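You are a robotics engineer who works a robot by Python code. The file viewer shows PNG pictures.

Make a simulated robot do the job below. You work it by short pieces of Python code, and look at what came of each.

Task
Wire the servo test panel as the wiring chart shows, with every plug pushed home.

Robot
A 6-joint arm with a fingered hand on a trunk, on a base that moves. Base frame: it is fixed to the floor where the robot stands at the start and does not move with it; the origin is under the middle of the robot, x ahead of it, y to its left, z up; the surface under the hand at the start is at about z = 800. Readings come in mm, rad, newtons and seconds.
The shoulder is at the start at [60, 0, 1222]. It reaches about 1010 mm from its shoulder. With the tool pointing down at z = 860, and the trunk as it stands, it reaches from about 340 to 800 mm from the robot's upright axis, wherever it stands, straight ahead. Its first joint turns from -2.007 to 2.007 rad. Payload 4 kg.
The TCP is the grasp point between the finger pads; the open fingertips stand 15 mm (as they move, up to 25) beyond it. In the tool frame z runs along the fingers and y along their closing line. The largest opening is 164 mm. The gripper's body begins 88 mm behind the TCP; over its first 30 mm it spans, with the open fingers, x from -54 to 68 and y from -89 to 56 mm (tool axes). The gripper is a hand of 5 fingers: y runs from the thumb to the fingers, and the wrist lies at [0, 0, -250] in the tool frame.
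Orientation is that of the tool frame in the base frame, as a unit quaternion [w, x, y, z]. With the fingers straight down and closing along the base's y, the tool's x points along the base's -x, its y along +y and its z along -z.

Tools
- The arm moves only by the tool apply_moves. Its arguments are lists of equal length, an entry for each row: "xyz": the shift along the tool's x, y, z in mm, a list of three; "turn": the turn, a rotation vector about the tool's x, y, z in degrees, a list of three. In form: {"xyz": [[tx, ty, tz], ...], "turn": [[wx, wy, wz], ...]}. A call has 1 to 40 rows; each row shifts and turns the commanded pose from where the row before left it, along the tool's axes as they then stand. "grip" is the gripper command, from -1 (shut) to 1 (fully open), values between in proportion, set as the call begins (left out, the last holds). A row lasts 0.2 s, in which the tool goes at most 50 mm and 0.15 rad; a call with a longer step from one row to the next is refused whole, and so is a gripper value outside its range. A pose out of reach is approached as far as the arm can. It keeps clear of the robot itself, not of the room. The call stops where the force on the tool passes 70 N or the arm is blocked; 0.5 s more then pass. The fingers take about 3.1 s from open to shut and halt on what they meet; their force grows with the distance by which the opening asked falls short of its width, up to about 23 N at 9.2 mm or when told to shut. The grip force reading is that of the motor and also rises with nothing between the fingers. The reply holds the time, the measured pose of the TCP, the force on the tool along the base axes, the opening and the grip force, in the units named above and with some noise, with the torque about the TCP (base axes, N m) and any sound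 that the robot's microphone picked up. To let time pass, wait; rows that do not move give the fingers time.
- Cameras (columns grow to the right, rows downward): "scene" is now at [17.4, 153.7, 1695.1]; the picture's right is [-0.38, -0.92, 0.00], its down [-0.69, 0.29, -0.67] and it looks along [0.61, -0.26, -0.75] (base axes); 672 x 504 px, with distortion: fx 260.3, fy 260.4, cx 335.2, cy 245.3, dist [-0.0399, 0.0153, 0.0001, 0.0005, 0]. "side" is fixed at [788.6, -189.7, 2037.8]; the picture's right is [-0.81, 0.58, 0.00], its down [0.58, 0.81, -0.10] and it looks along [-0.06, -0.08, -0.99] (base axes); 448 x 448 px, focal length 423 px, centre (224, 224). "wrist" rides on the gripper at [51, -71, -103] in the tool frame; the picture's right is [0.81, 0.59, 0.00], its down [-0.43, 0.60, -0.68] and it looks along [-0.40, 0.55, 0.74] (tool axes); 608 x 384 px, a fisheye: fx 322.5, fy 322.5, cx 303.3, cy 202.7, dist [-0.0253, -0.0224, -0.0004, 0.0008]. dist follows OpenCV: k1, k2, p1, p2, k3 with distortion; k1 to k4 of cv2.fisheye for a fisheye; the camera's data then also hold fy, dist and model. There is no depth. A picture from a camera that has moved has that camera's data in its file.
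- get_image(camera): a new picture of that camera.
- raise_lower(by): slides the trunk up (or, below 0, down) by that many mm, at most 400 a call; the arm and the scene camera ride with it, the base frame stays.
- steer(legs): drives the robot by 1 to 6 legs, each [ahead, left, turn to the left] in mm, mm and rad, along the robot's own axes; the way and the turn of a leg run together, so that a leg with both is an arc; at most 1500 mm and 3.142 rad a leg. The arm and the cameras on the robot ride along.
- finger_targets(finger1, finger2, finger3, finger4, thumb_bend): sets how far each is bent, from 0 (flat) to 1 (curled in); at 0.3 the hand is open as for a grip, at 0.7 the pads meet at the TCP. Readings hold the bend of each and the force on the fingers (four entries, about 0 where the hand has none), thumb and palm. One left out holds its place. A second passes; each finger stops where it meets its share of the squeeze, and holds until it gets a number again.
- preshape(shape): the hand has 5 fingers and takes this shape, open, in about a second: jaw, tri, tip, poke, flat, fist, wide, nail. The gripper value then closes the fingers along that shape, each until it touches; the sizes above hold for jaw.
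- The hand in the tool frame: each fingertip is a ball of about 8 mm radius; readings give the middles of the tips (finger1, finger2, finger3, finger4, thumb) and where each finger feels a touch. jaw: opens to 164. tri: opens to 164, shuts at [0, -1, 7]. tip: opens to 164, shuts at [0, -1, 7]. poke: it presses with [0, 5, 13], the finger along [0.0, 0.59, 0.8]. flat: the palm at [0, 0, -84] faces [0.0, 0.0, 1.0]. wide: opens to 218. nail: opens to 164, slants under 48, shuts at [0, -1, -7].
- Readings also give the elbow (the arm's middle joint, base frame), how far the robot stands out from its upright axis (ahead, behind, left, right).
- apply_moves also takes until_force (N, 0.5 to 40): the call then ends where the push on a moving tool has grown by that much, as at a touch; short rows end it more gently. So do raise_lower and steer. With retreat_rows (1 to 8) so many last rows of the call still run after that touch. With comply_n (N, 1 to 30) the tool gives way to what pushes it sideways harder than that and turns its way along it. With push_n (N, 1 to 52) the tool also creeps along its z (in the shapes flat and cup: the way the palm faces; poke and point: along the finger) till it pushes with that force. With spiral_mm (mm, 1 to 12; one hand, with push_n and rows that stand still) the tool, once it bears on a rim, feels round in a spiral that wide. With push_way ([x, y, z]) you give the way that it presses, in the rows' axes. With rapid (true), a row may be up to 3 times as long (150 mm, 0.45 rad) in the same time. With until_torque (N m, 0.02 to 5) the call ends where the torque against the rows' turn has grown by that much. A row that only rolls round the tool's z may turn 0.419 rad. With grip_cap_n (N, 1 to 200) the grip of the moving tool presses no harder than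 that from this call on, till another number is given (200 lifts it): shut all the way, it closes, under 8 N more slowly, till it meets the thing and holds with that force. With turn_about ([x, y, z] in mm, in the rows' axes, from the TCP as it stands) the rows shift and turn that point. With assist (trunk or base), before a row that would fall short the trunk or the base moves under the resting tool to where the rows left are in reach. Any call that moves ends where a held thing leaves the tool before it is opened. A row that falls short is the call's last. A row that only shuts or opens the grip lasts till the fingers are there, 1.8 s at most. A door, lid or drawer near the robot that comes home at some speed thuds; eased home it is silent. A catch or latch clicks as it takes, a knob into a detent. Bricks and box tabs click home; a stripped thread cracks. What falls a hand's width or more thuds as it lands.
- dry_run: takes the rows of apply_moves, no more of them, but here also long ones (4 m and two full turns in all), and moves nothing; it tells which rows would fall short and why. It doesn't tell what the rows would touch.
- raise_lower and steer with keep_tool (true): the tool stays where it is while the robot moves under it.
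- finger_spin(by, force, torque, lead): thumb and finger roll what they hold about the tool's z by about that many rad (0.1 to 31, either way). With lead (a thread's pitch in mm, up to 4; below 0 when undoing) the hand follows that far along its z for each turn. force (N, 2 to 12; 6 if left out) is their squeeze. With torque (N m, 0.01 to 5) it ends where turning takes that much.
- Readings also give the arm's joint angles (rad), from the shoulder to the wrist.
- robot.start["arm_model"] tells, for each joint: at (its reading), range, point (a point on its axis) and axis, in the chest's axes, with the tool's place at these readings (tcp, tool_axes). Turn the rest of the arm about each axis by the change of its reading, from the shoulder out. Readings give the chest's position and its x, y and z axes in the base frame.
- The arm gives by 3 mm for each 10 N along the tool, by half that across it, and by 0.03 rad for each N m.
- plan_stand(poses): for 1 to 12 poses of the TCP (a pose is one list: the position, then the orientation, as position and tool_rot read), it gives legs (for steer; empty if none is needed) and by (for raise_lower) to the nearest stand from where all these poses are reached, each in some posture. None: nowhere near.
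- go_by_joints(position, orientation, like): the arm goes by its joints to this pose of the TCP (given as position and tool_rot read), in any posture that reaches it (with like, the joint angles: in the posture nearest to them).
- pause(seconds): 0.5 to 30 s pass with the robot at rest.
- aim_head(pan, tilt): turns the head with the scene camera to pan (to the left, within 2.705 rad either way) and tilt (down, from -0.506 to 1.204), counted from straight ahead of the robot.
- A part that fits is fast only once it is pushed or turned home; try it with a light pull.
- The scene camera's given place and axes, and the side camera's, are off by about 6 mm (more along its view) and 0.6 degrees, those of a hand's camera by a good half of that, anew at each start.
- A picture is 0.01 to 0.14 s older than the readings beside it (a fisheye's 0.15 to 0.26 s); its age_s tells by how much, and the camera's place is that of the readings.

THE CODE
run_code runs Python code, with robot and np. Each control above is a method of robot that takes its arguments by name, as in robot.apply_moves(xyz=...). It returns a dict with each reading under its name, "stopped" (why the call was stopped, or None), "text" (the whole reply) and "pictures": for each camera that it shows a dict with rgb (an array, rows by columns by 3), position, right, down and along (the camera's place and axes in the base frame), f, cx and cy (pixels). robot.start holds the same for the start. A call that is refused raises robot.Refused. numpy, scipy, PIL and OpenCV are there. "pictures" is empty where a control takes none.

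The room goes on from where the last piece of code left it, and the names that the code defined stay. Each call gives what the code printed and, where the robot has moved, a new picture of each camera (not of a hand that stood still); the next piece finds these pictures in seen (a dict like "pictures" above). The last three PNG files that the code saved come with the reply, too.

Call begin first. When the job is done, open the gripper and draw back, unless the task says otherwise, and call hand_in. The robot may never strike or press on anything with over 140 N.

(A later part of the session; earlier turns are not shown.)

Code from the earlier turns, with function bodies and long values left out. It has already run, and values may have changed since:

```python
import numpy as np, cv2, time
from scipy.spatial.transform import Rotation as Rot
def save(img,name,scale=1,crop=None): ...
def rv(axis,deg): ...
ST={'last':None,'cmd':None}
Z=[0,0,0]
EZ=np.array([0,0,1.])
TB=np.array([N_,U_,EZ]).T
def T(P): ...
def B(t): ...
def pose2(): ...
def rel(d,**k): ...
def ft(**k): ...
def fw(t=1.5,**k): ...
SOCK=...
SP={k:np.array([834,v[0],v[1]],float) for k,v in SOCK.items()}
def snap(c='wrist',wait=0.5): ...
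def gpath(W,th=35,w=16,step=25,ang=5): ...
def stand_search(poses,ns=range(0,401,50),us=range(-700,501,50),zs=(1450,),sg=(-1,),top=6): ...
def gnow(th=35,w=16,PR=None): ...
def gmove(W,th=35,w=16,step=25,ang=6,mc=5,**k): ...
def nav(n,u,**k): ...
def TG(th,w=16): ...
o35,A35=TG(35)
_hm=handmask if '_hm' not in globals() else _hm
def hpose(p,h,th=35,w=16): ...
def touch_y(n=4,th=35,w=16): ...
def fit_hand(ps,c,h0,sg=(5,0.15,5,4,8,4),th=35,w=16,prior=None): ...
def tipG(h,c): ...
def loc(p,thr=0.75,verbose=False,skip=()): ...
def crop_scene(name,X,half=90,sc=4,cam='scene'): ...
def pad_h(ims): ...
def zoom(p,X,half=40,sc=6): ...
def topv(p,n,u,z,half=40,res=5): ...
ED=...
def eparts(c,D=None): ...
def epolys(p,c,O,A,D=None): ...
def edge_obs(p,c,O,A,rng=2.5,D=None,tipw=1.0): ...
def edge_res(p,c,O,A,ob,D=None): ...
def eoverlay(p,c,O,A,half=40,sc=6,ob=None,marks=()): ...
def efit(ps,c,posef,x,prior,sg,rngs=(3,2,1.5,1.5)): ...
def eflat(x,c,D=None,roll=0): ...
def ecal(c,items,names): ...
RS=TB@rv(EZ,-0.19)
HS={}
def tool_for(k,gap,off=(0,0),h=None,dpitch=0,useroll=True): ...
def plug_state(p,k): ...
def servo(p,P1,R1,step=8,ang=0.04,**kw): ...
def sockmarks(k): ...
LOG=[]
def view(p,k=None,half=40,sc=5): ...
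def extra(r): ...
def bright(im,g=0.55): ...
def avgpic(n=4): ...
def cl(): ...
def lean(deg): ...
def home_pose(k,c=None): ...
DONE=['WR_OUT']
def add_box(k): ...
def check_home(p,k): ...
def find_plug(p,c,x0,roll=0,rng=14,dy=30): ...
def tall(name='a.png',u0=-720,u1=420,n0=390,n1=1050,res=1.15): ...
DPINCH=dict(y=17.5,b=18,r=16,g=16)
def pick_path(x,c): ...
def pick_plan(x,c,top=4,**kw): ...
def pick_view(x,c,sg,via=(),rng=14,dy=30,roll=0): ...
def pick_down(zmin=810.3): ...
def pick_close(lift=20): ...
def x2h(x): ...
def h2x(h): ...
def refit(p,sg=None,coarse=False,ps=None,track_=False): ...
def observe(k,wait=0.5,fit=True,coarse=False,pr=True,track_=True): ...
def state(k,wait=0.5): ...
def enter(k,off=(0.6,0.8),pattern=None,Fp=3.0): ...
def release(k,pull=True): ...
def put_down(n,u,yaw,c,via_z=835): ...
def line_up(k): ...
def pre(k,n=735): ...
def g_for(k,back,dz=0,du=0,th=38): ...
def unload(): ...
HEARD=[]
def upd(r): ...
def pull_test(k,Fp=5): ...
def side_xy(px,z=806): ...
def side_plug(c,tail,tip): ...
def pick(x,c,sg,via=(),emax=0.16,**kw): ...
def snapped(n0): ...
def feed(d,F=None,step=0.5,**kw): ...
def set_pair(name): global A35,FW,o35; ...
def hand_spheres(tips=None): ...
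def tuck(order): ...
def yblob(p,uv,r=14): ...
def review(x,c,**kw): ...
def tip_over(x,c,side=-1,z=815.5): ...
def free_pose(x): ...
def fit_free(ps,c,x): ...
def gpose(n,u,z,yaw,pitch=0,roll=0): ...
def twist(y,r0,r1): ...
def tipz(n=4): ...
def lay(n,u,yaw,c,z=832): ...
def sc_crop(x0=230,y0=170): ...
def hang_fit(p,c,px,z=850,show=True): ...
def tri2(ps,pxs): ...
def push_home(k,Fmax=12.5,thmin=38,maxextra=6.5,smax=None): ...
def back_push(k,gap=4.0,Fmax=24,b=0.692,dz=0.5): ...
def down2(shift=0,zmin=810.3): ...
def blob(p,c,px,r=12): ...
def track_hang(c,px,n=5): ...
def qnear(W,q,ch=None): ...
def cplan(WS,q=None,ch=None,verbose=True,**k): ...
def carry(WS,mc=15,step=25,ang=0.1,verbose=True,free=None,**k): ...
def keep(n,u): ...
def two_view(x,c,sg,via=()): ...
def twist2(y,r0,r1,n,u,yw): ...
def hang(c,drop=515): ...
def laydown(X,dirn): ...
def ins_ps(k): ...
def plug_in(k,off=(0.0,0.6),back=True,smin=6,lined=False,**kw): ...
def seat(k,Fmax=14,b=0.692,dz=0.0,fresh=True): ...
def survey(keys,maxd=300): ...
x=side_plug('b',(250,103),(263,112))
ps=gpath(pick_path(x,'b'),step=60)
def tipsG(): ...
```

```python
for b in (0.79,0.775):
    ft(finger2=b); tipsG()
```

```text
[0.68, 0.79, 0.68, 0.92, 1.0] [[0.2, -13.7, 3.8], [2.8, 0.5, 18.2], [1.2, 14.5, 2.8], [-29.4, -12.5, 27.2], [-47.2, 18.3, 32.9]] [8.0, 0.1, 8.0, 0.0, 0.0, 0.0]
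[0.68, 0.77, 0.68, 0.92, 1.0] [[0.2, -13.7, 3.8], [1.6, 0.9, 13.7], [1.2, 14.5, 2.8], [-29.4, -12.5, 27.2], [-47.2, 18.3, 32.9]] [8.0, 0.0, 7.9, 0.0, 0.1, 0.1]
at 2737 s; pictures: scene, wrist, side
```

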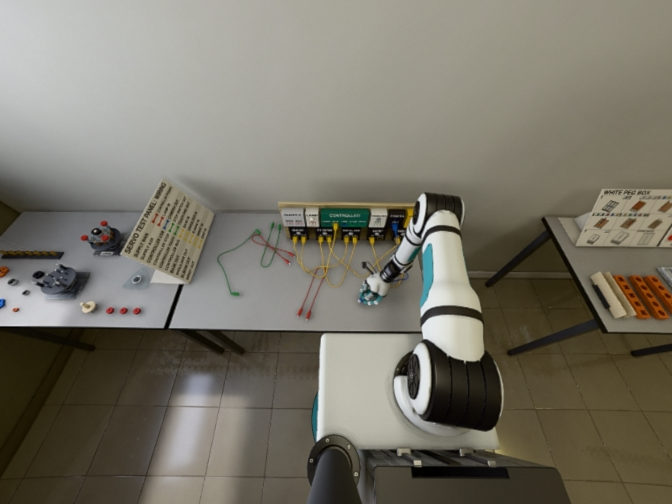

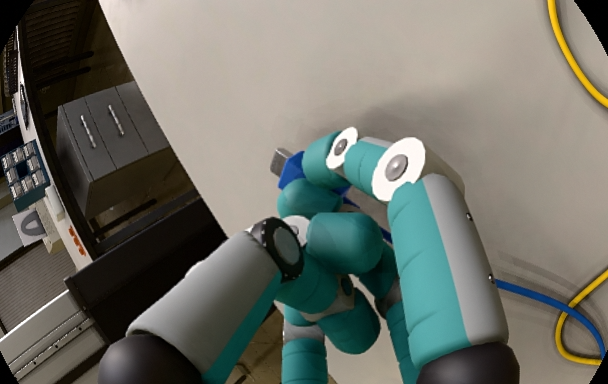

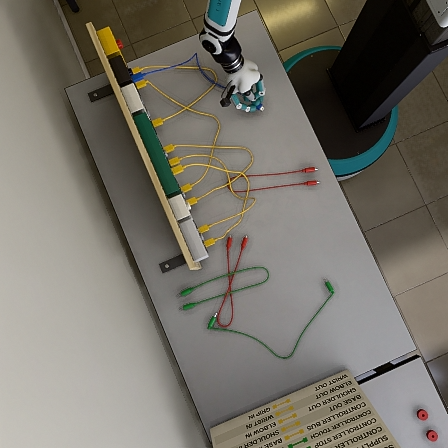

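```python
ft(finger2=1.0); g=gnow(); lay(g[0],g[1]+10,100,'b',z=832); g=gnow(); gmove([(g[0],g[1],930,100)])
tuck(['thumb_bend','finger4','finger2']); fw(1.5,finger1=0.635,finger3=0.635); tipsG(); upd(robot.pause(seconds=10)); tipsG()
```

```text
put at [ 529.07 -415.32  808.81  100.26] stopped
[[-7.5, -46.7, -5.5], [-7.5, 0.1, 17.5], [-7.4, 46.1, -4.8], [-26.2, -7.9, 25.2], [-45.9, 18.2, 32.7]]
[0.63, 0.79, 0.63, 0.9, 1.0] [[-3.0, -22.0, -0.6], [-7.6, -1.4, 19.0], [-0.7, 21.2, -1.0], [-26.2, -8.5, 26.8], [-46.1, 17.5, 31.7]] [0.1, 0.0, 0.1, 0.0, 0.0, 0.0]
[0.63, 0.79, 0.63, 0.91, 1.0] [[-3.0, -22.0, -0.6], [-7.5, -2.4, 19.1], [-0.7, 21.2, -1.0], [-27.1, -9.8, 26.5], [-47.6, 18.2, 32.4]] [0.0, 0.0, 0.0, 0.0, 0.0, 0.0]
at 2775 s; pictures: scene, wrist, side
```

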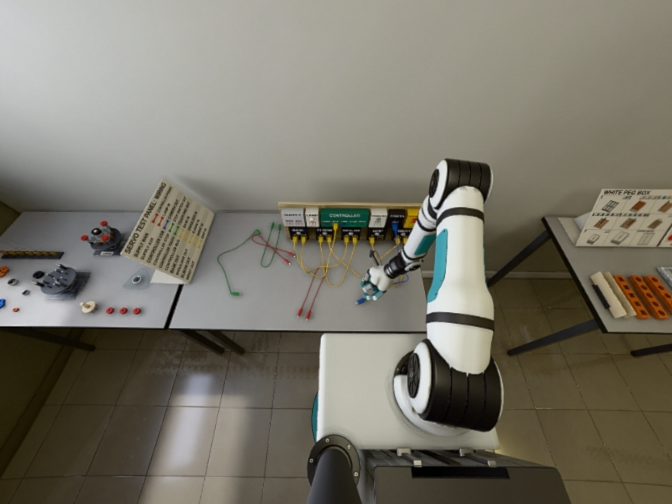

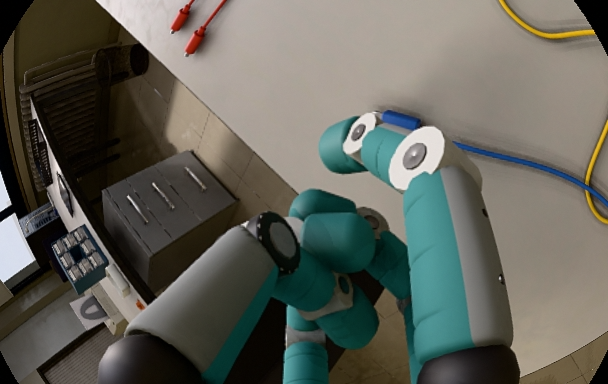

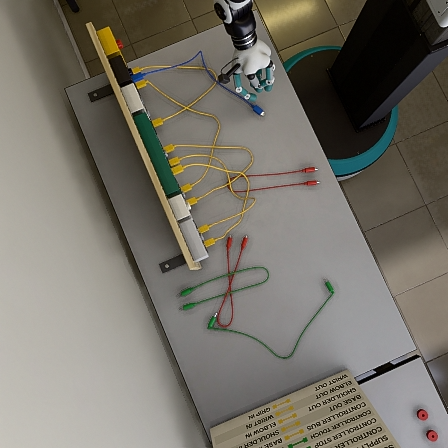

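```python
ft(finger2=0.80); upd(robot.pause(seconds=10)); tipsG()
x=side_plug('b',(253,107),(265,114)); DPINCH['b']=19.5; pick(x,'b',0,emax=0.2); tipsG()
```

```text
[0.63, 0.79, 0.63, 0.91, 1.0] [[-3.0, -22.0, -0.6], [1.7, 0.6, 17.3], [-0.7, 21.2, -1.0], [-27.7, -11.2, 25.9], [-46.8, 17.8, 34.1]] [0.0, 0.1, 0.1, 0.0, 0.1, 0.0]
side fit [ 521.29 -402.07  117.43] 0.08
carry 3 rows margin 0.52 {} yaw 105..117 (span 12) pitch -0..0 roll 0 q [ 0.19  1.23  1.82 -2.34 -0.68 -2.39]
plug [ 520.53 -399.68  116.55] res 0.09
other roll res 0.32
down at [ 531.51 -415.45  811.09] want [ 529.25 -417.12] touch [(1, np.float64(800.7)), (3, np.float64(800.8))] F [-0.12, 0.28, 1.17]
 b [0.68, 0.79, 0.68, 0.92, 1.0] f3 [ 2.09 14.07  2.56] f1 [  0.5  -14.18   3.53] ff [8.1, 0.0, 8.1, 0.0, 0.0]
touch [ 1.11 -8.41  3.34] [1.33 7.59 2.64]
h [19.06  0.41 -0.19  2.68  4.03 -0.31] e 0.42
[0.68, 0.79, 0.68, 0.92, 1.0] [[0.5, -14.2, 3.5], [1.7, 0.6, 17.3], [2.1, 14.1, 2.6], [-27.7, -11.2, 25.9], [-46.2, 17.4, 32.9]] [8.0, 0.0, 8.0, 0.1, 0.0, 0.0]
at 2804 s; pictures: scene, wrist, side, a.png
```

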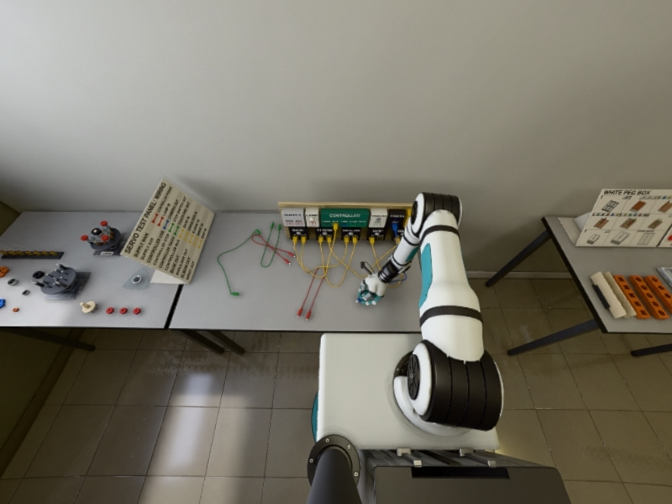

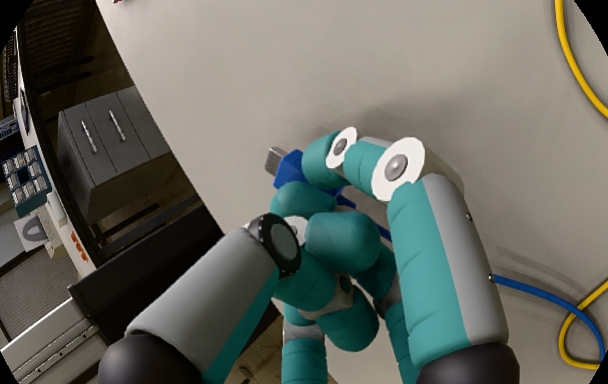

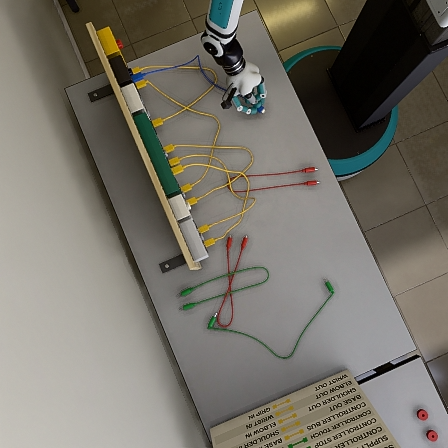

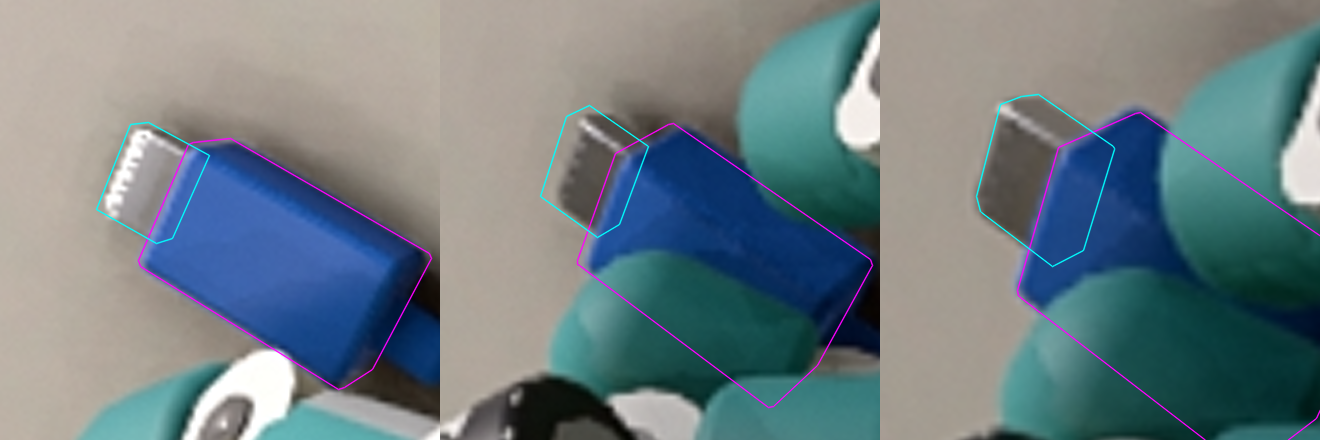

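```python
ft(finger2=1.0); tipsG()
carry([((560,-410,900,95),0),((640,-370,980,30),0),((700,-345,1000,0),0)],step=15,ang=0.06); keep(200,-330)
carry([pre('USB')],step=12); tipsG(); print(ST['last']['joint angles'])
ims=line_up('USB'); ims.append(bright(view(LOG[-1],'USB'),.7)); save(pad_h(ims),'a.png')
```

```text
[0.68, 0.81, 0.68, 0.92, 1.0] [[0.5, -14.2, 3.5], [1.4, -0.3, 21.5], [2.1, 14.1, 2.6], [-27.7, -11.6, 26.1], [-47.6, 17.9, 33.5]] [8.1, 0.1, 7.9, 0.0, 0.0, 0.0]
carry 43 rows margin 0.35 {'table': 35.5} yaw 113..0 (span 113) pitch -1..0 roll 2 q [-0.33  1.01  1.94  0.44 -0.44 -2.65]
base (array([ 202.27, -334.51]), np.float64(-0.00565109496420152)) None
None [ 701.82 -345.29 1000.91    0.13    0.02   -0.07] [0.033, 0.96, 0.0, 2.311, -0.035, -0.742, -2.52]
carry 4 rows margin 0.28 {} yaw 0..0 (span 0) pitch -0..-0 roll 0 q [ 0.01  1.02  2.19 -0.01 -0.68 -2.51]
[0.68, 0.81, 0.68, 0.92, 1.0] [[0.5, -14.2, 3.5], [4.2, -0.1, 23.1], [2.1, 14.1, 2.6], [-28.5, -11.8, 27.7], [-46.7, 17.7, 33.1]] [7.9, 0.0, 8.0, 0.0, 0.0, 0.0]
[0.009, 1.016, 0.0, 2.196, -0.016, -0.682, -2.515]
tip [-68.88   4.36  13.44] ang [ 8.5 -4.   0. ] x [18.1 -0.4 -0.6  8.1 -4.1  0. ] e 0.87 nl 3 F [ 0.  -0.  -0.4] ff 7.9 7.9
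tip [-20.49  -2.01  -3.56] ang [-1.8  5.4 -0. ] x [19.  -0.4 -0.6  6.5  1.3  0. ] e 0.99 nl 2 F [ 0.3 -0.2 -0.4] ff 7.9 7.7
at 2826 s; pictures: scene, wrist, side, a.png
```

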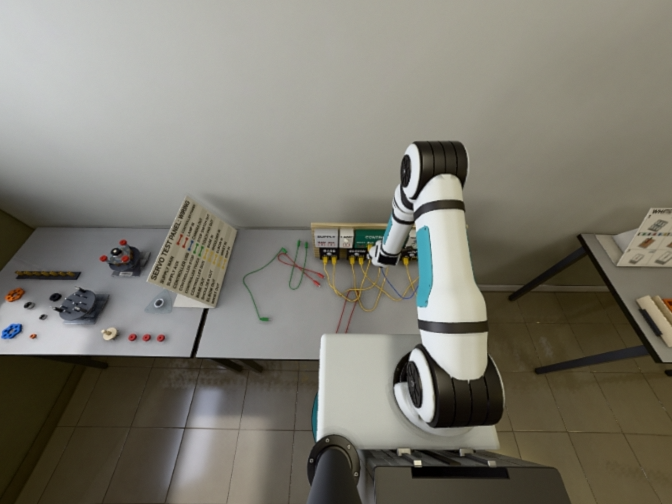

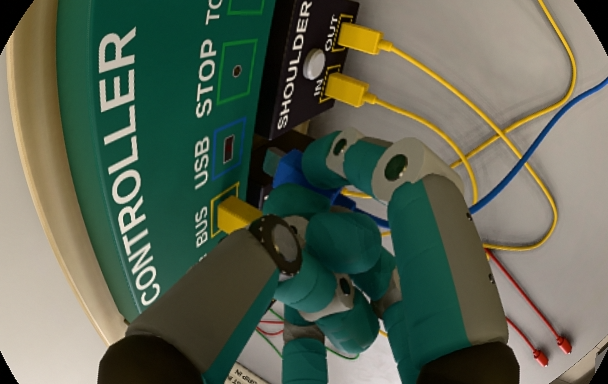

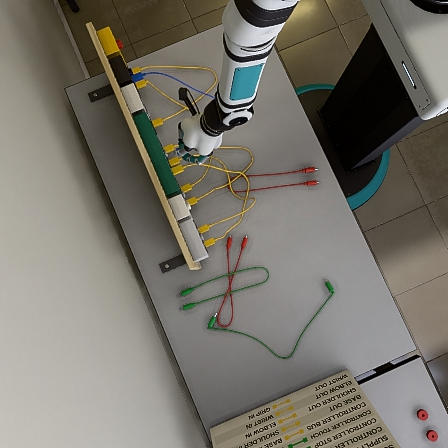

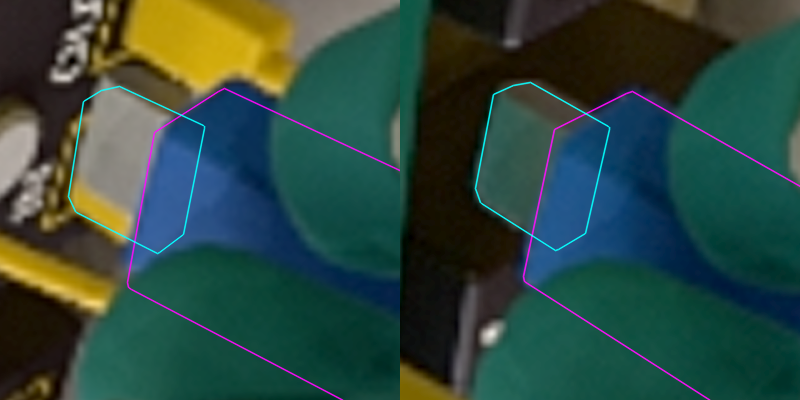

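```python
ty=touch_y(8); print(ty)
def handmask(p,which=(0,1,3,4),rad=9.5):
    if 'hm' in p: return p['hm']
    near=_hm(p,(0,1,3,4),16); a=p['rgb'].astype(np.float32); r,g,b=a[...,0],a[...,1],a[...,2]
    t=((g-r>0.12*g+4)&(b-r>0.02*g+1)&(b<1.22*g+3)&(b>0.55*g)).astype(np.uint8); t=cv2.morphologyEx(t,cv2.MORPH_OPEN,np.ones((2,2),np.uint8))
    p['hm']=(_hm(p,(0,1,3,4),8.5)|(cv2.dilate(t,cv2.getStructuringElement(cv2.MORPH_ELLIPSE,(7,7)))&near&_hm(p,(0,1,3,4),13.5))); return p['hm']
p=snap(); ims=[]
for x0 in ([18.4,-0.4,0,0,-6,0],[18.4,-0.4,0,0,0,0],[18.4,-0.4,0,0,-12,0]):
    x,e,ob=efit([p],'b',lambda p,x:hpose(p,x2h(x)),x0,x0,[3,0.03,3,0.3,6,0.3]); print(x,e); ims.append(bright(eoverlay(p,'b',*hpose(p,x2h(x)),half=36,sc=6,ob=ob[0]),.7))
m=p['rgb'].copy(); m[handmask(p)>0]//=3; ims.append(zoom(dict(rgb=m),(295,175),36,6)); save(pad_h(ims),'a.png')
```

```text
[[ 1.1  -9.07  2.37]
 [ 1.02  8.    2.47]]
[17.9  -0.4   0.17  2.09 -1.33 -0.01] 0.6402925431943436
[17.9  -0.4   0.22  2.14 -1.08 -0.01] 0.6525639887638295
[17.9  -0.4   0.11  2.07 -1.52 -0.01] 0.642275436806357
at 2829 s; pictures: scene, wrist, side, a.png
```

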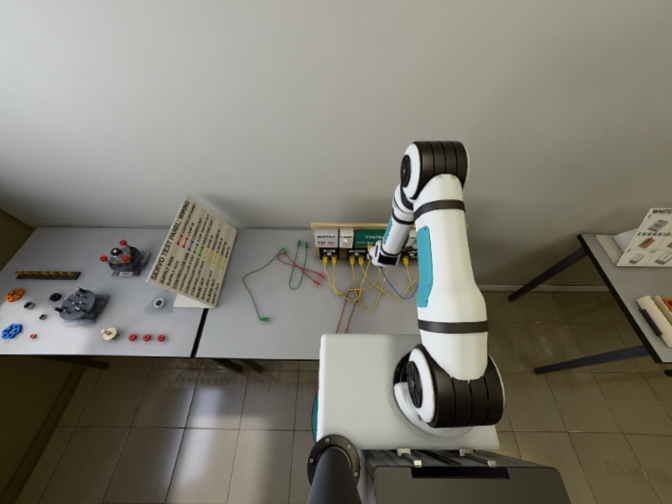

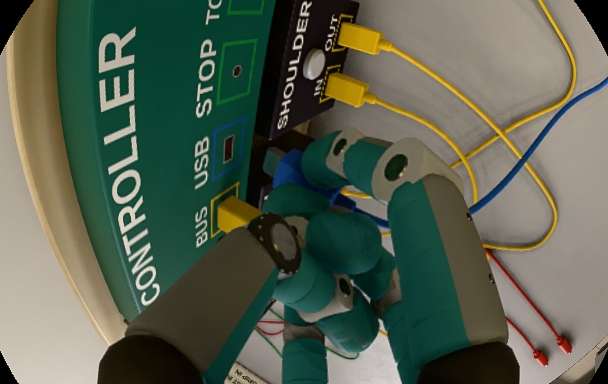

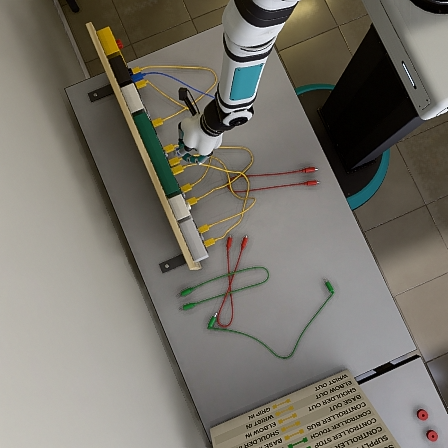

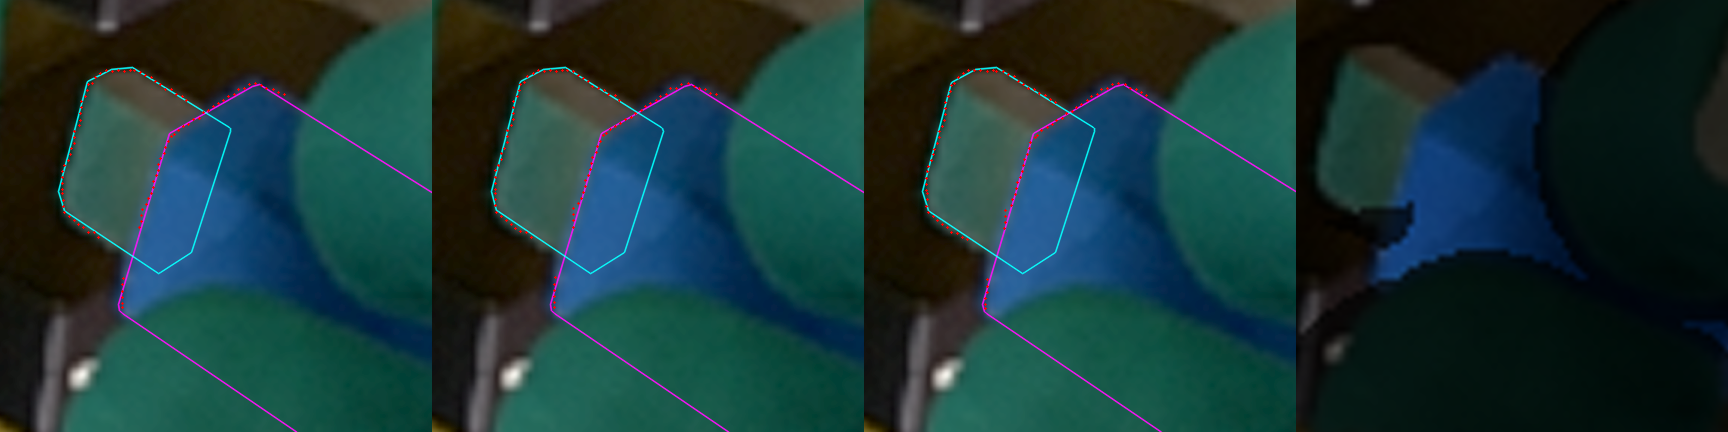

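```python
def refit(p,sg=None,coarse=False,ps=None,track_=False):
    c=HS['c']; h=HS['h']; yw=HS.get('yaw',0.0)
    if coarse: h,_,_=fit_hand([p],c,h,sg=(5,.1,5,0.3,10,0.5),prior=[h[0],HS['y'],h[2],yw,h[4],0])
    x=h2x(h); pr=np.array([x[0],HS['y'],x[2],yw,x[4],0]); s=[3,0.03,3,HS.get('syaw',0.15),6,0.6]
    if track_: pr=x.copy(); s=[0.3,0.03,0.15,0.05,1.5,0.1]
    if c in 'rg': s[5]=0.01; x[5]=0
    x,e,ob=efit(ps or [p],c,lambda p,x:hpose(p,x2h(x)),x,pr,s); h=x2h(x); HS['h']=h; p['ob']=ob[0]; p['h']=h; p['e']=e; return h
def back_push(k,gap=4.0,Fmax=24,b=0.692,dz=0.0,Fseat=15):
    c=SOCK[k][2]; L=ED[c]['L']; ims=[]; n0=len(HEARD); out=[]
    p=snap(); servo(p,*g_for(k,gap+L+15,dz),step=3); p=snap(); gn=gnow(PR=p['tool']); rel([0,SP[k][1]-gn[1],SP[k][2]+dz-gn[2]])
    ft(finger1=0.67,finger3=0.67); ft(finger1=b,finger3=b); p=snap(); ims.append(bright(zoom(p,(290,170),50,4),.7))
    for i in range(26):
        feed(1.2 if snapped(n0) else 2.0,12); upd(robot.pause(seconds=0.5)); F=T(ST['last']['mean force']); g=gnow(); out.append('%.1f/%.1f%s'%(g[0]-SP[k][0],-F[0],'*' if snapped(n0) else ''))
        if (snapped(n0) and -F[0]>Fseat) or -F[0]>Fmax or g[0]-SP[k][0]>-(L-1): break
    upd(robot.pause(seconds=0.5)); print('  back push',' '.join(out))
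    p=snap(wait=0); ims.append(bright(zoom(p,(290,170),50,4),.7)); return snapped(n0),ims
HS['h']=x2h(np.array([17.9,-0.4,0.2,0.5,-3,0])); p=observe('USB',track_=False); servo(p,*tool_for('USB',20)); p=observe('USB')
plug_in('USB',lined=True,smax=7.5,smin=5)
```

```text
tip [-22.22  -4.92  -0.42] ang [-8.1  2.9 -0.7] x [17.3 -0.4  1.2  0.1 -1.2 -0.2] e 0.37 nl 2 F [-0.   0.1 -0. ] ff 7.9 7.9
tip [-21.28  -1.43   0.04] ang [-0.1 -0.1 -0. ] x [17.4 -0.4  1.3  0.1 -1.  -0.2] e 0.38 nl 2 F [-0.1  0.3 -0.4] ff 7.8 7.8
  probe [0. 0.] tip [ 0.79  1.15 -0.49] F [-1.8 -0.3  0.6] depth -0.3 stopped
  probe [1.3 0. ] tip [ 0.61  2.08 -0.44] F [-0.9 -0.4  0.1] depth 0.0 stopped
     again tip [ 0.94  2.23 -0.21] F [-1.5 -0.6 -0.2] depth 0.0
  probe [0.  1.3] tip [0.86 0.9  0.23] F [-1.8 -0.   0.1] depth -0.2 stopped
  probe [-1.3  0. ] tip [ 1.15 -0.58 -2.31] F [-1.6  0.4  0.2] depth 0.2 stopped
  probe [ 0.  -1.3] tip [ 1.52 -0.66 -3.17] F [-1.4  0.3 -0.2] depth 0.7 stopped
  probe [1.3 1.3] tip [ 2.21  0.55 -1.17] F [-1.3  0.4 -0.4] depth 1.4 stopped
  probe [-1.3  1.3] tip [ 2.07 -2.08 -1.21] F [-1.8  0.1  0.1] depth 1.0 stopped
  probe [-1.3 -1.3] tip [ 1.07 -1.57 -4.61] F [-1.5  0.6 -0.1] depth 0.2 stopped
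  probe [ 1.3 -1.3] tip [ 0.18  1.59 -4.68] F [-1.  -1.7  0. ] depth -0.4 stopped
     again tip [ 0.84  2.11 -5.37] F [-0.8 -1.8  0.2] depth 0.4
done: ['WR_OUT', 'GRIP_IN', 'ELB_OUT', 'WR_IN', 'SH_OUT', 'ELB_IN', 'SH_IN', 'BASE_OUT', 'BASE_IN', 'BUS', 'CAM']
at 2890 s; pictures: scene, wrist, side, a.png
```

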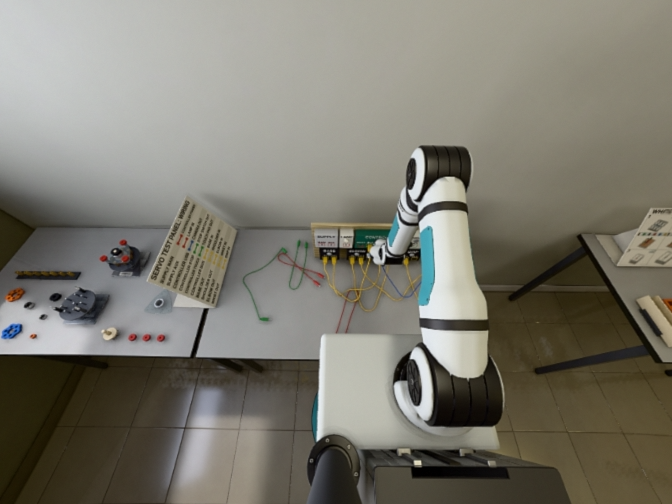

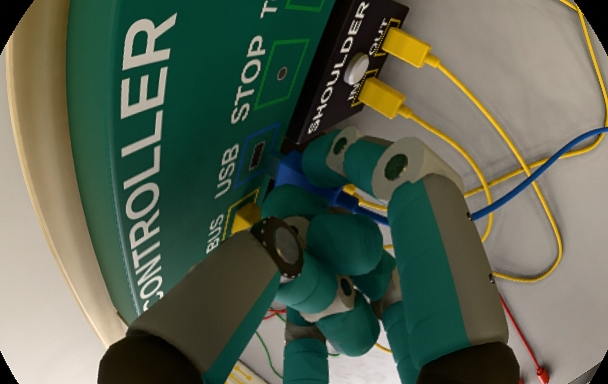

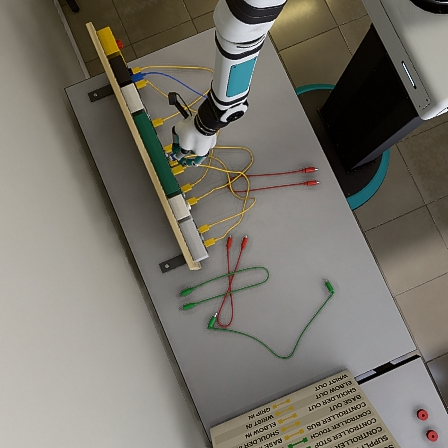

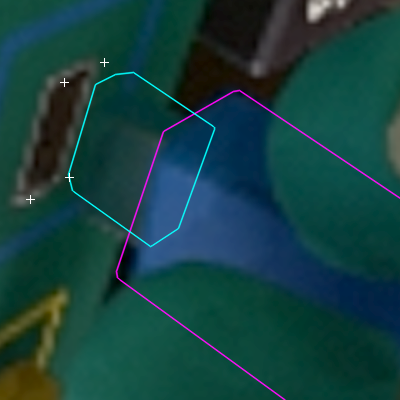

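```python
rel([-22,0,4],step=4); p=snap(); loc(p,skip=DONE); ty=touch_y(6); print(ty); tipsG(); ims=[]
for pt in (5,15,25):
    x0=[17.4,-0.4,1,0,pt,0]; x,e,ob=efit([p],'b',lambda p,x:hpose(p,x2h(x)),x0,x0,[3,0.03,3,0.15,8,0.3],rngs=(4,3,2,1.5,1.5)); print(x,e); ims.append(bright(eoverlay(p,'b',*hpose(p,x2h(x)),half=36,sc=6,ob=ob[0]),.7))
save(pad_h(ims),'a.png')
```

```text
[[ 1.13 -8.97  2.73]
 [-0.09  7.65  1.71]]
[0.68, 0.81, 0.68, 0.93, 1.0] [[0.2, -14.2, 1.7], [2.7, 0.0, 22.7], [0.7, 13.8, 1.9], [-29.6, -12.5, 28.0], [-48.1, 18.4, 34.7]] [7.9, 0.0, 7.9, 0.1, 0.0, 0.0]
[15.97 -0.4   3.16  0.16 -0.23 -0.12] 0.44210785206484804
[18.02 -0.4   3.88  0.03 17.73 -0.1 ] 0.2646592810551034
[17.92 -0.4   3.58  0.01 27.43 -0.01] 0.22918747413079538
at 2895 s; pictures: scene, wrist, side, a.png
```

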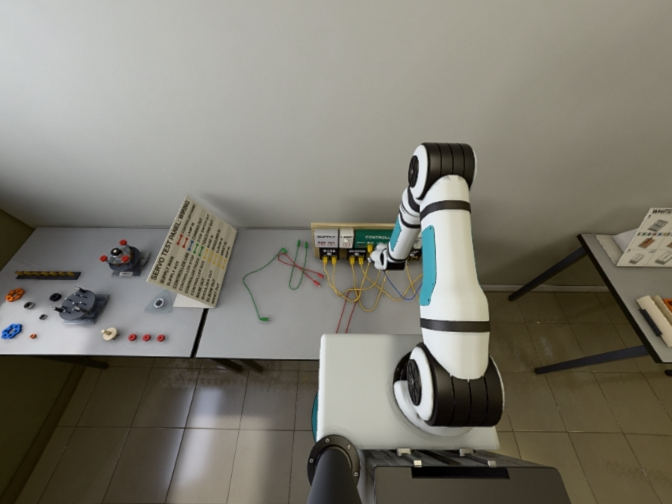

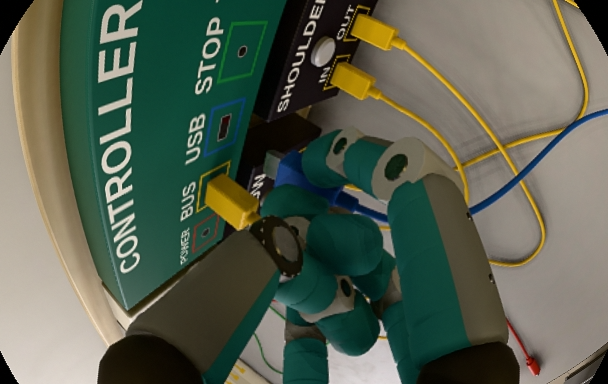

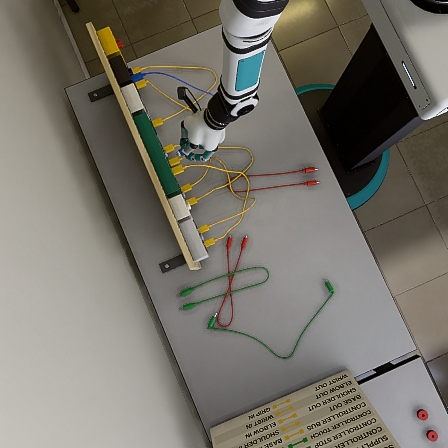

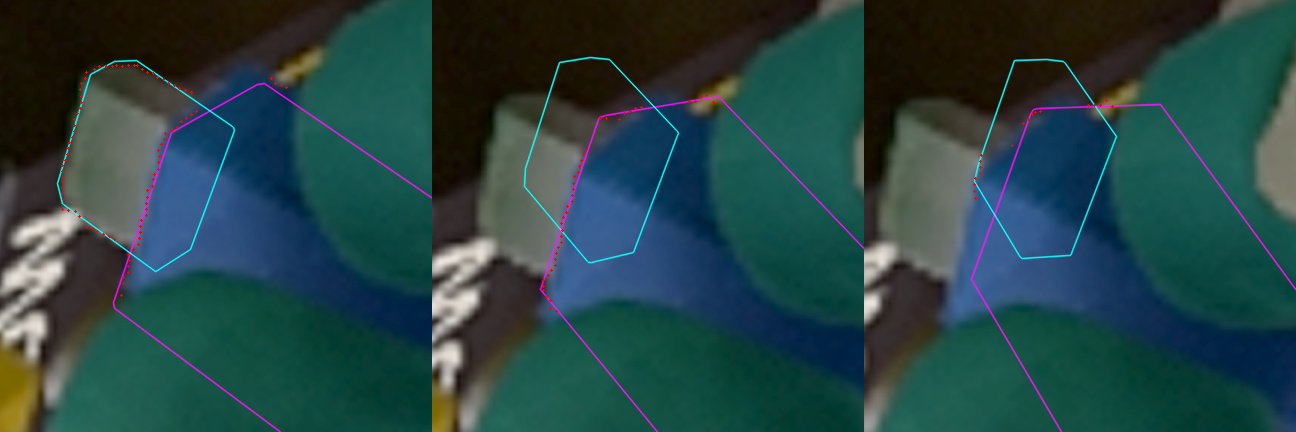

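```python
def aim(k,gap,off,tol=0.45,n=3):
    for it in range(3):
        S=[]
        for j in range(n): p=observe(k,fit=False,pr=False,wait=0.5); S.append(p['s'][:3])
        s=np.mean(S,0); d=np.array([-gap,off[0],off[1]])-s
        if np.abs(d[1:]).max()<tol and abs(d[0])<1.2: break
        P,R=pose2(); v=R.T@(TB@d); m=int(np.ceil(np.linalg.norm(d)/3)); upd(robot.apply_moves(xyz=[(v/m).tolist()]*m,turn=[Z]*m))
    return s
def enter(k,off=(0.0,1.0),pattern=None,Fp=2.5,dmin=1.8):
    pattern=pattern or [(0,0),(-1.3,0),(0,1.2),(0,-1.2),(1.3,0),(-1.3,1.2),(-1.3,-1.2),(1.3,1.2),(1.3,-1.2)]
    p=LOG[-1]; servo(p,*tool_for(k,7,off),step=5)
    for d in pattern:
        s0=aim(k,3.5,np.array(off)+d); r=feed(9,Fp); p,s,F=state(k); dep=s[0]+0.6*F[0]
        print('  probe',d,'aim',s0.round(1),'tip',s.round(1),'F',F.round(1),'depth %.1f'%dep,'stopped' if r['stopped'] else '')
        if dep<=dmin and (F[0]>-1.0 or dep>0.8):
            r=feed(5.5-s[0],Fp); p,s,F=state(k); dep=s[0]+0.6*F[0]; print('     again tip',s.round(1),'F',F.round(1),'depth %.1f'%dep)
        if dep>dmin: return True
        feed(-(s[0]+3.5),step=1.5)
    return False
rel([-70,-20,10],step=10); p=snap(); ims=[]
for pt in (-10,0):
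    x0=[16.5,-0.6,2,0,pt,0]; x,e,ob=efit([p],'b',lambda p,x:hpose(p,x2h(x)),x0,x0,[3,0.03,3,0.15,8,0.6],rngs=(4,3,2,1.5,1.5)); print(x,e); ims.append(bright(eoverlay(p,'b',*hpose(p,x2h(x)),half=36,sc=6,ob=ob[0]),.8))
save(pad_h(ims),'a.png')
```

```text
[ 16.7   -0.6    1.17   1.84 -15.63  -0.31] 1.1033783668048451
[17.15 -0.6   0.1   2.56 -5.66 -0.77] 1.3902915658737403
at 2897 s; pictures: scene, wrist, side, a.png
```

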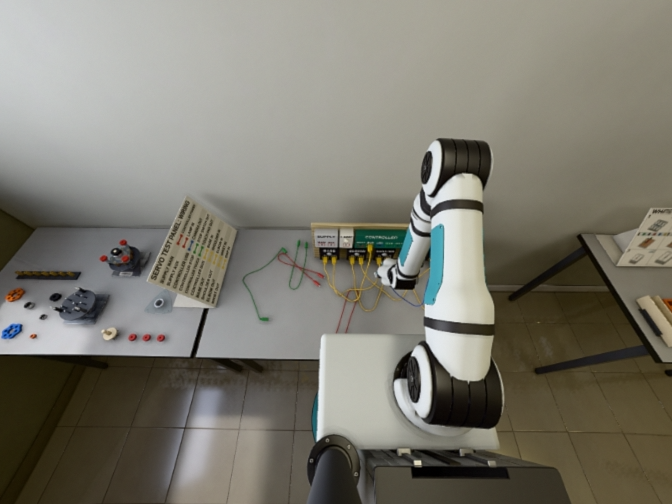

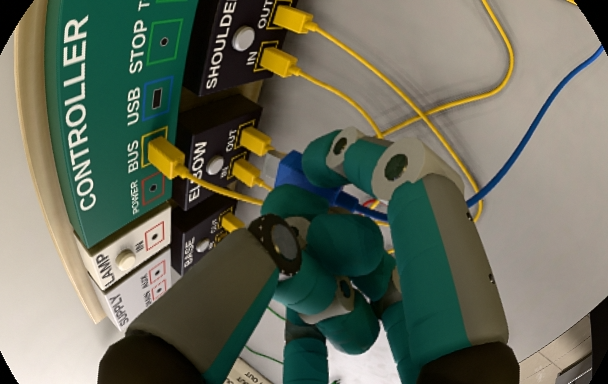

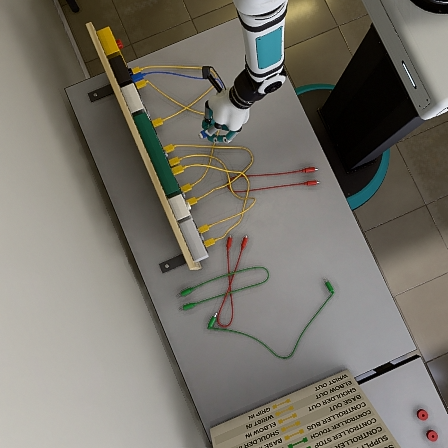

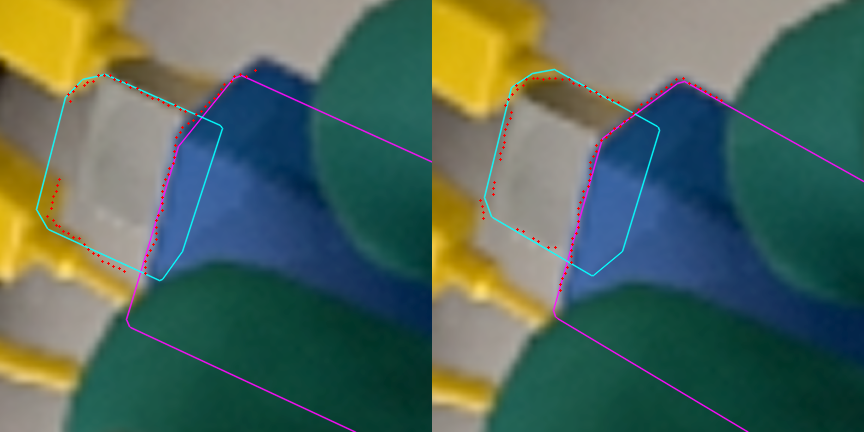

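```python
pA=p; ty=touch_y(10); print(ty)
rel([68,20,-10],step=10); pB=snap(); ims=[]
for pt in (-6,2):
    x0=[16.3,float(ty.mean(0)[1]),2.5,1.5,pt,-1]; x,e,ob=efit([pA,pB],'b',lambda p,x:hpose(p,x2h(x)),x0,x0,[3,0.1,3,2,8,1.5],rngs=(3,2,1.5,1.5,1.2)); print(x,e)
    ims+=[bright(eoverlay(q,'b',*hpose(q,x2h(x)),half=33,sc=6,ob=o),.8) for q,o in zip((pA,pB),ob)]
save(pad_h(ims),'a.png')
```

```text
[[ 0.98 -8.93  2.47]
 [-0.02  7.86  1.88]]
[17.63 -0.54 -0.5   5.81 -3.02 -0.43] 0.3369127149376253
[17.61 -0.54 -0.44  5.76 -2.9  -0.43] 0.33851014349384295
at 2902 s; pictures: scene, wrist, side, a.png
```

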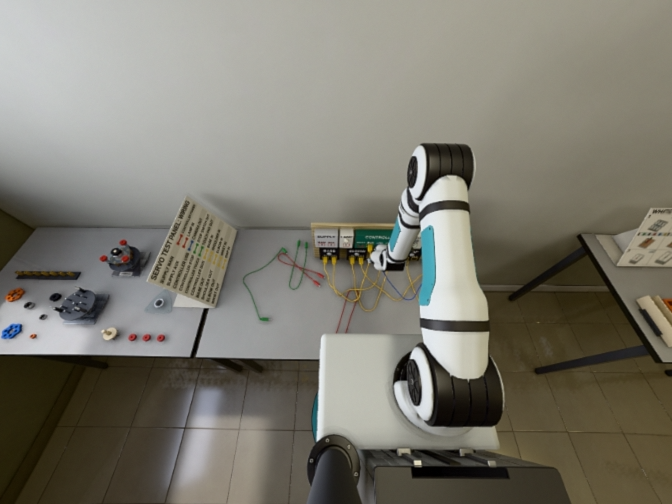

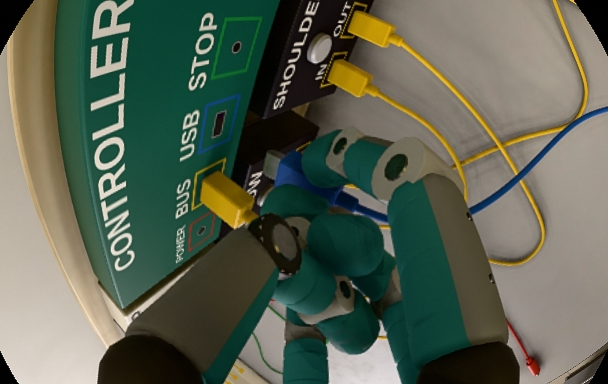

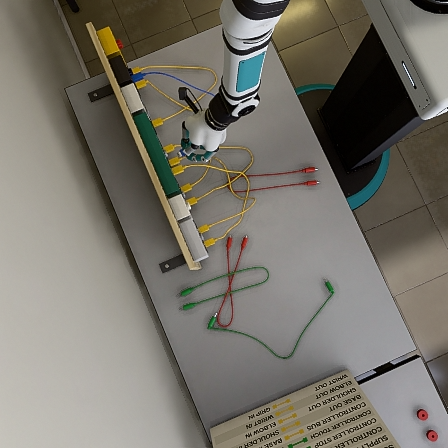

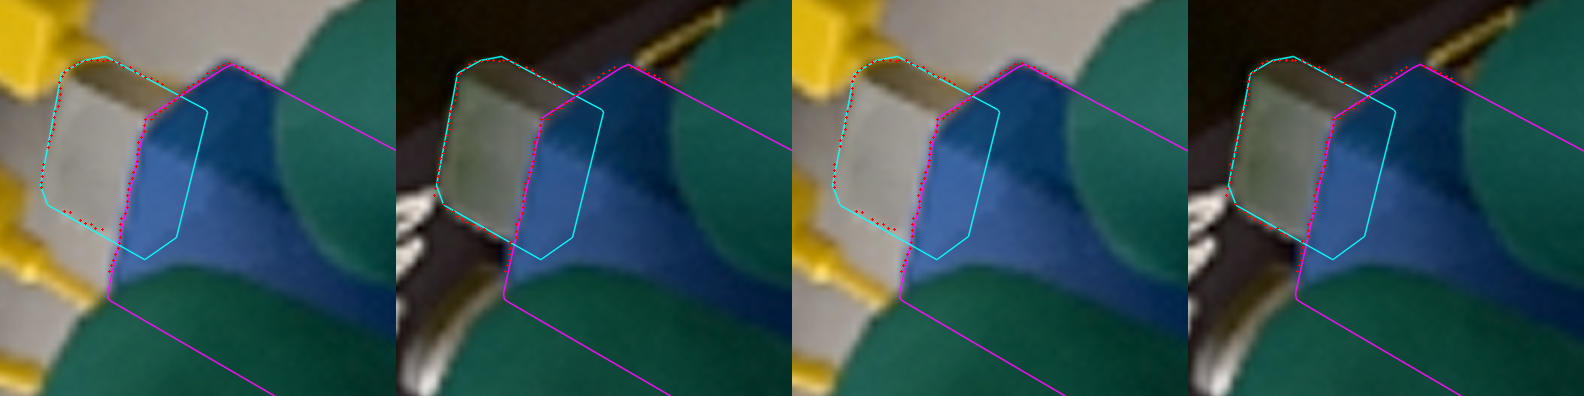

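```python
def tool_for(k,gap,off=(0,0),h=None,dpitch=0,useroll=True):
    c=HS['c']; h=np.array(HS['h'] if h is None else h); o,A=TG(35)
    if c in 'rg' or not useroll: h[5]=0
    Ah=A@Rot.from_euler('ZYX',h[3:],degrees=True).as_matrix(); tip=o+A@h[:3]+Ah[:,0]*ED[c]['tl']
    R=RS@rv(EZ,HS.get('dyaw',0))@rv([0,1,0],dpitch)@Ah.T; X=B(SP[k]+[-gap,off[0],off[1]+0.2]); return X-R@tip,R
HS.update(h=x2h(np.array([17.6,-0.54,-0.3,5.4,-3,-0.4])),y=-0.54,yaw=5.0,syaw=1.0,dyaw=3.0)
p=observe('USB',fit=False); servo(p,*tool_for('USB',18)); p=observe('USB')
plug_in('USB',off=(0,0.6),lined=True,smax=7.0,smin=4.5)
```

```text
tip [-29.12   4.74  -3.4 ] ang [ 5.6 -1.7 -0.1] x [17.6 -0.5 -0.3  5.4 -3.  -0.4] e 0.00 nl 2 F [-0.4 -0.1  0.2] ff 7.9 7.8
tip [-18.45   0.05   1.1 ] ang [ 3.   0.  -0.1] x [17.6 -0.5 -0.3  5.4 -2.7 -0.4] e 0.32 nl 2 F [ 0.1 -0.4 -0.3] ff 8.0 7.8
  probe (0, 0) aim [-3.4  1.   1.1] tip [ 2.8 -0.2 -0.3] F [-0.8 -0.  -0.2] depth 2.3 stopped
  push depth/force 3.4/0.2(0.5,0.2;-0) 4.5/3.5(0.3,-0.2;-1) 5.4/4.6(-0.0,0.9;-0) 5.7/8.1(-1.6,2.9;-2) 6.4/8.1(-0.7,1.8;-2) 7.2/10.8(-0.4,3.3;-4) 7.8/11.2(-1.8,2.5;-2) 9.5/12.0(-1.6,4.3;-5) ff [10.4, 0.0, 15.2, 0.1, 0.0, 0.1] {'mods': 7.1, 'pBUS': 2.6}
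  back push -44.0/1.7 -41.9/1.7 -40.9/2.7 -40.0/3.2 -38.4/5.5 -41.6/9.5 -37.9/6.3 -38.7/11.6 -36.2/14.0 -35.1/15.1 -35.2/17.4 -34.5/18.1 -34.3/20.0 -33.7/21.8 -32.9/23.4 -31.7/24.3
home check USB [-5.08  0.08  1.98 -0.32 -2.7   0.33] e 0.77 nl 0
done: ['WR_OUT', 'GRIP_IN', 'ELB_OUT', 'WR_IN', 'SH_OUT', 'ELB_IN', 'SH_IN', 'BASE_OUT', 'BASE_IN', 'BUS', 'CAM']
at 2993 s; pictures: scene, wrist, side, a.png
```

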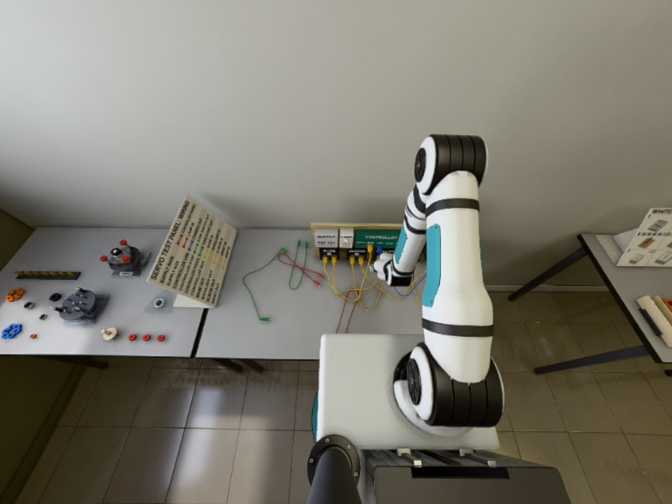

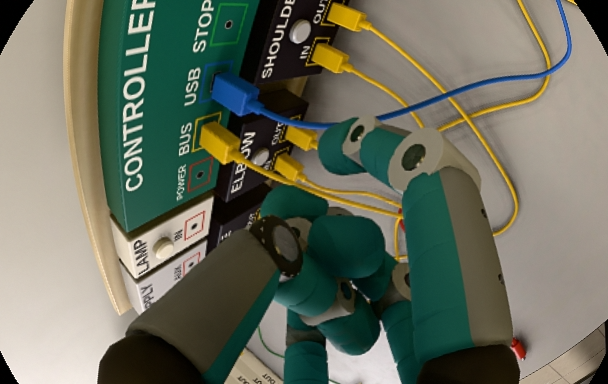

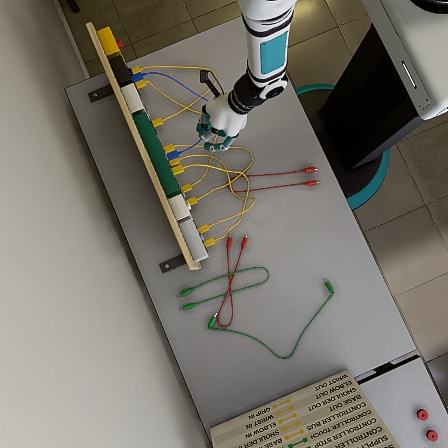

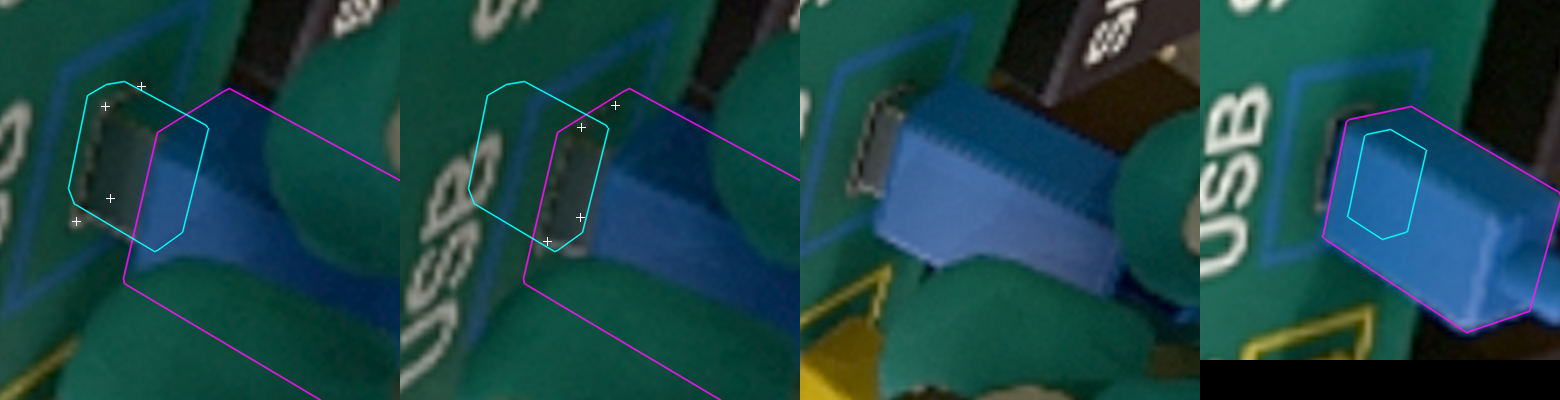

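```python
tipsG(); ims=[]
def look_home(p,k,free=1.5):
    c=SOCK[k][2]; t0=ED[c]['tl']; ED[c]['tl']=-6
    try:
        # pivot about the socket mouth
        def pf(p,x):
            A=RS@Rot.from_euler('ZYX',x[3:],degrees=True).as_matrix(); return B(SP[k]+[0,x[1],0.2+x[2]])+A[:,0]*x[0],A
        best=None
        for g0 in (0,-3,-6):
            x0=np.array([g0,0,0,0,0,0.]); x,e,ob=efit([p],c,pf,x0,x0,(5,.3,.3,free*2,free*2,1 if c in 'yb' else 0.01)); n=sum(o[1].sum() for o in ob[0])
            if best is None or e/np.sqrt(n)<best[0]: best=(e/np.sqrt(n),x,e)
        _,x,e=best; im=bright(eoverlay(p,c,*pf(p,x),half=40,sc=6),0.7)
    finally: ED[c]['tl']=t0
    print(k,x,'e %.2f'%e,'nl',p.get('nloc')); return im
for W in [(750,-372,1005,0),(760,-320,1010,-15)]:
    gmove([W]); p=snap(); loc(p,skip=DONE+['USB']); ims.append(look_home(p,'USB')); ims.append(bright(zoom(p,SP['USB']+[-12,0,0],40,6),.6))
save(np.vstack([pad_h(ims[:2]),pad_h(ims[2:])]),'a.png')
```

```text
[0.63, 0.81, 0.63, 0.93, 1.0] [[-1.9, -21.5, -1.4], [2.8, -0.3, 23.6], [-0.9, 21.4, -1.1], [-29.8, -12.2, 28.1], [-48.5, 18.6, 33.7]] [0.1, 0.0, 0.0, 0.0, 0.0, 0.0]
USB [-3.48  0.11  0.16  5.86  4.55 -0.04] e 0.30 nl 1
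USB [-4.68  0.02  0.59 -0.32 -2.72 -0.32] e 0.34 nl 2
at 2997 s; pictures: scene, wrist, side, a.png
```

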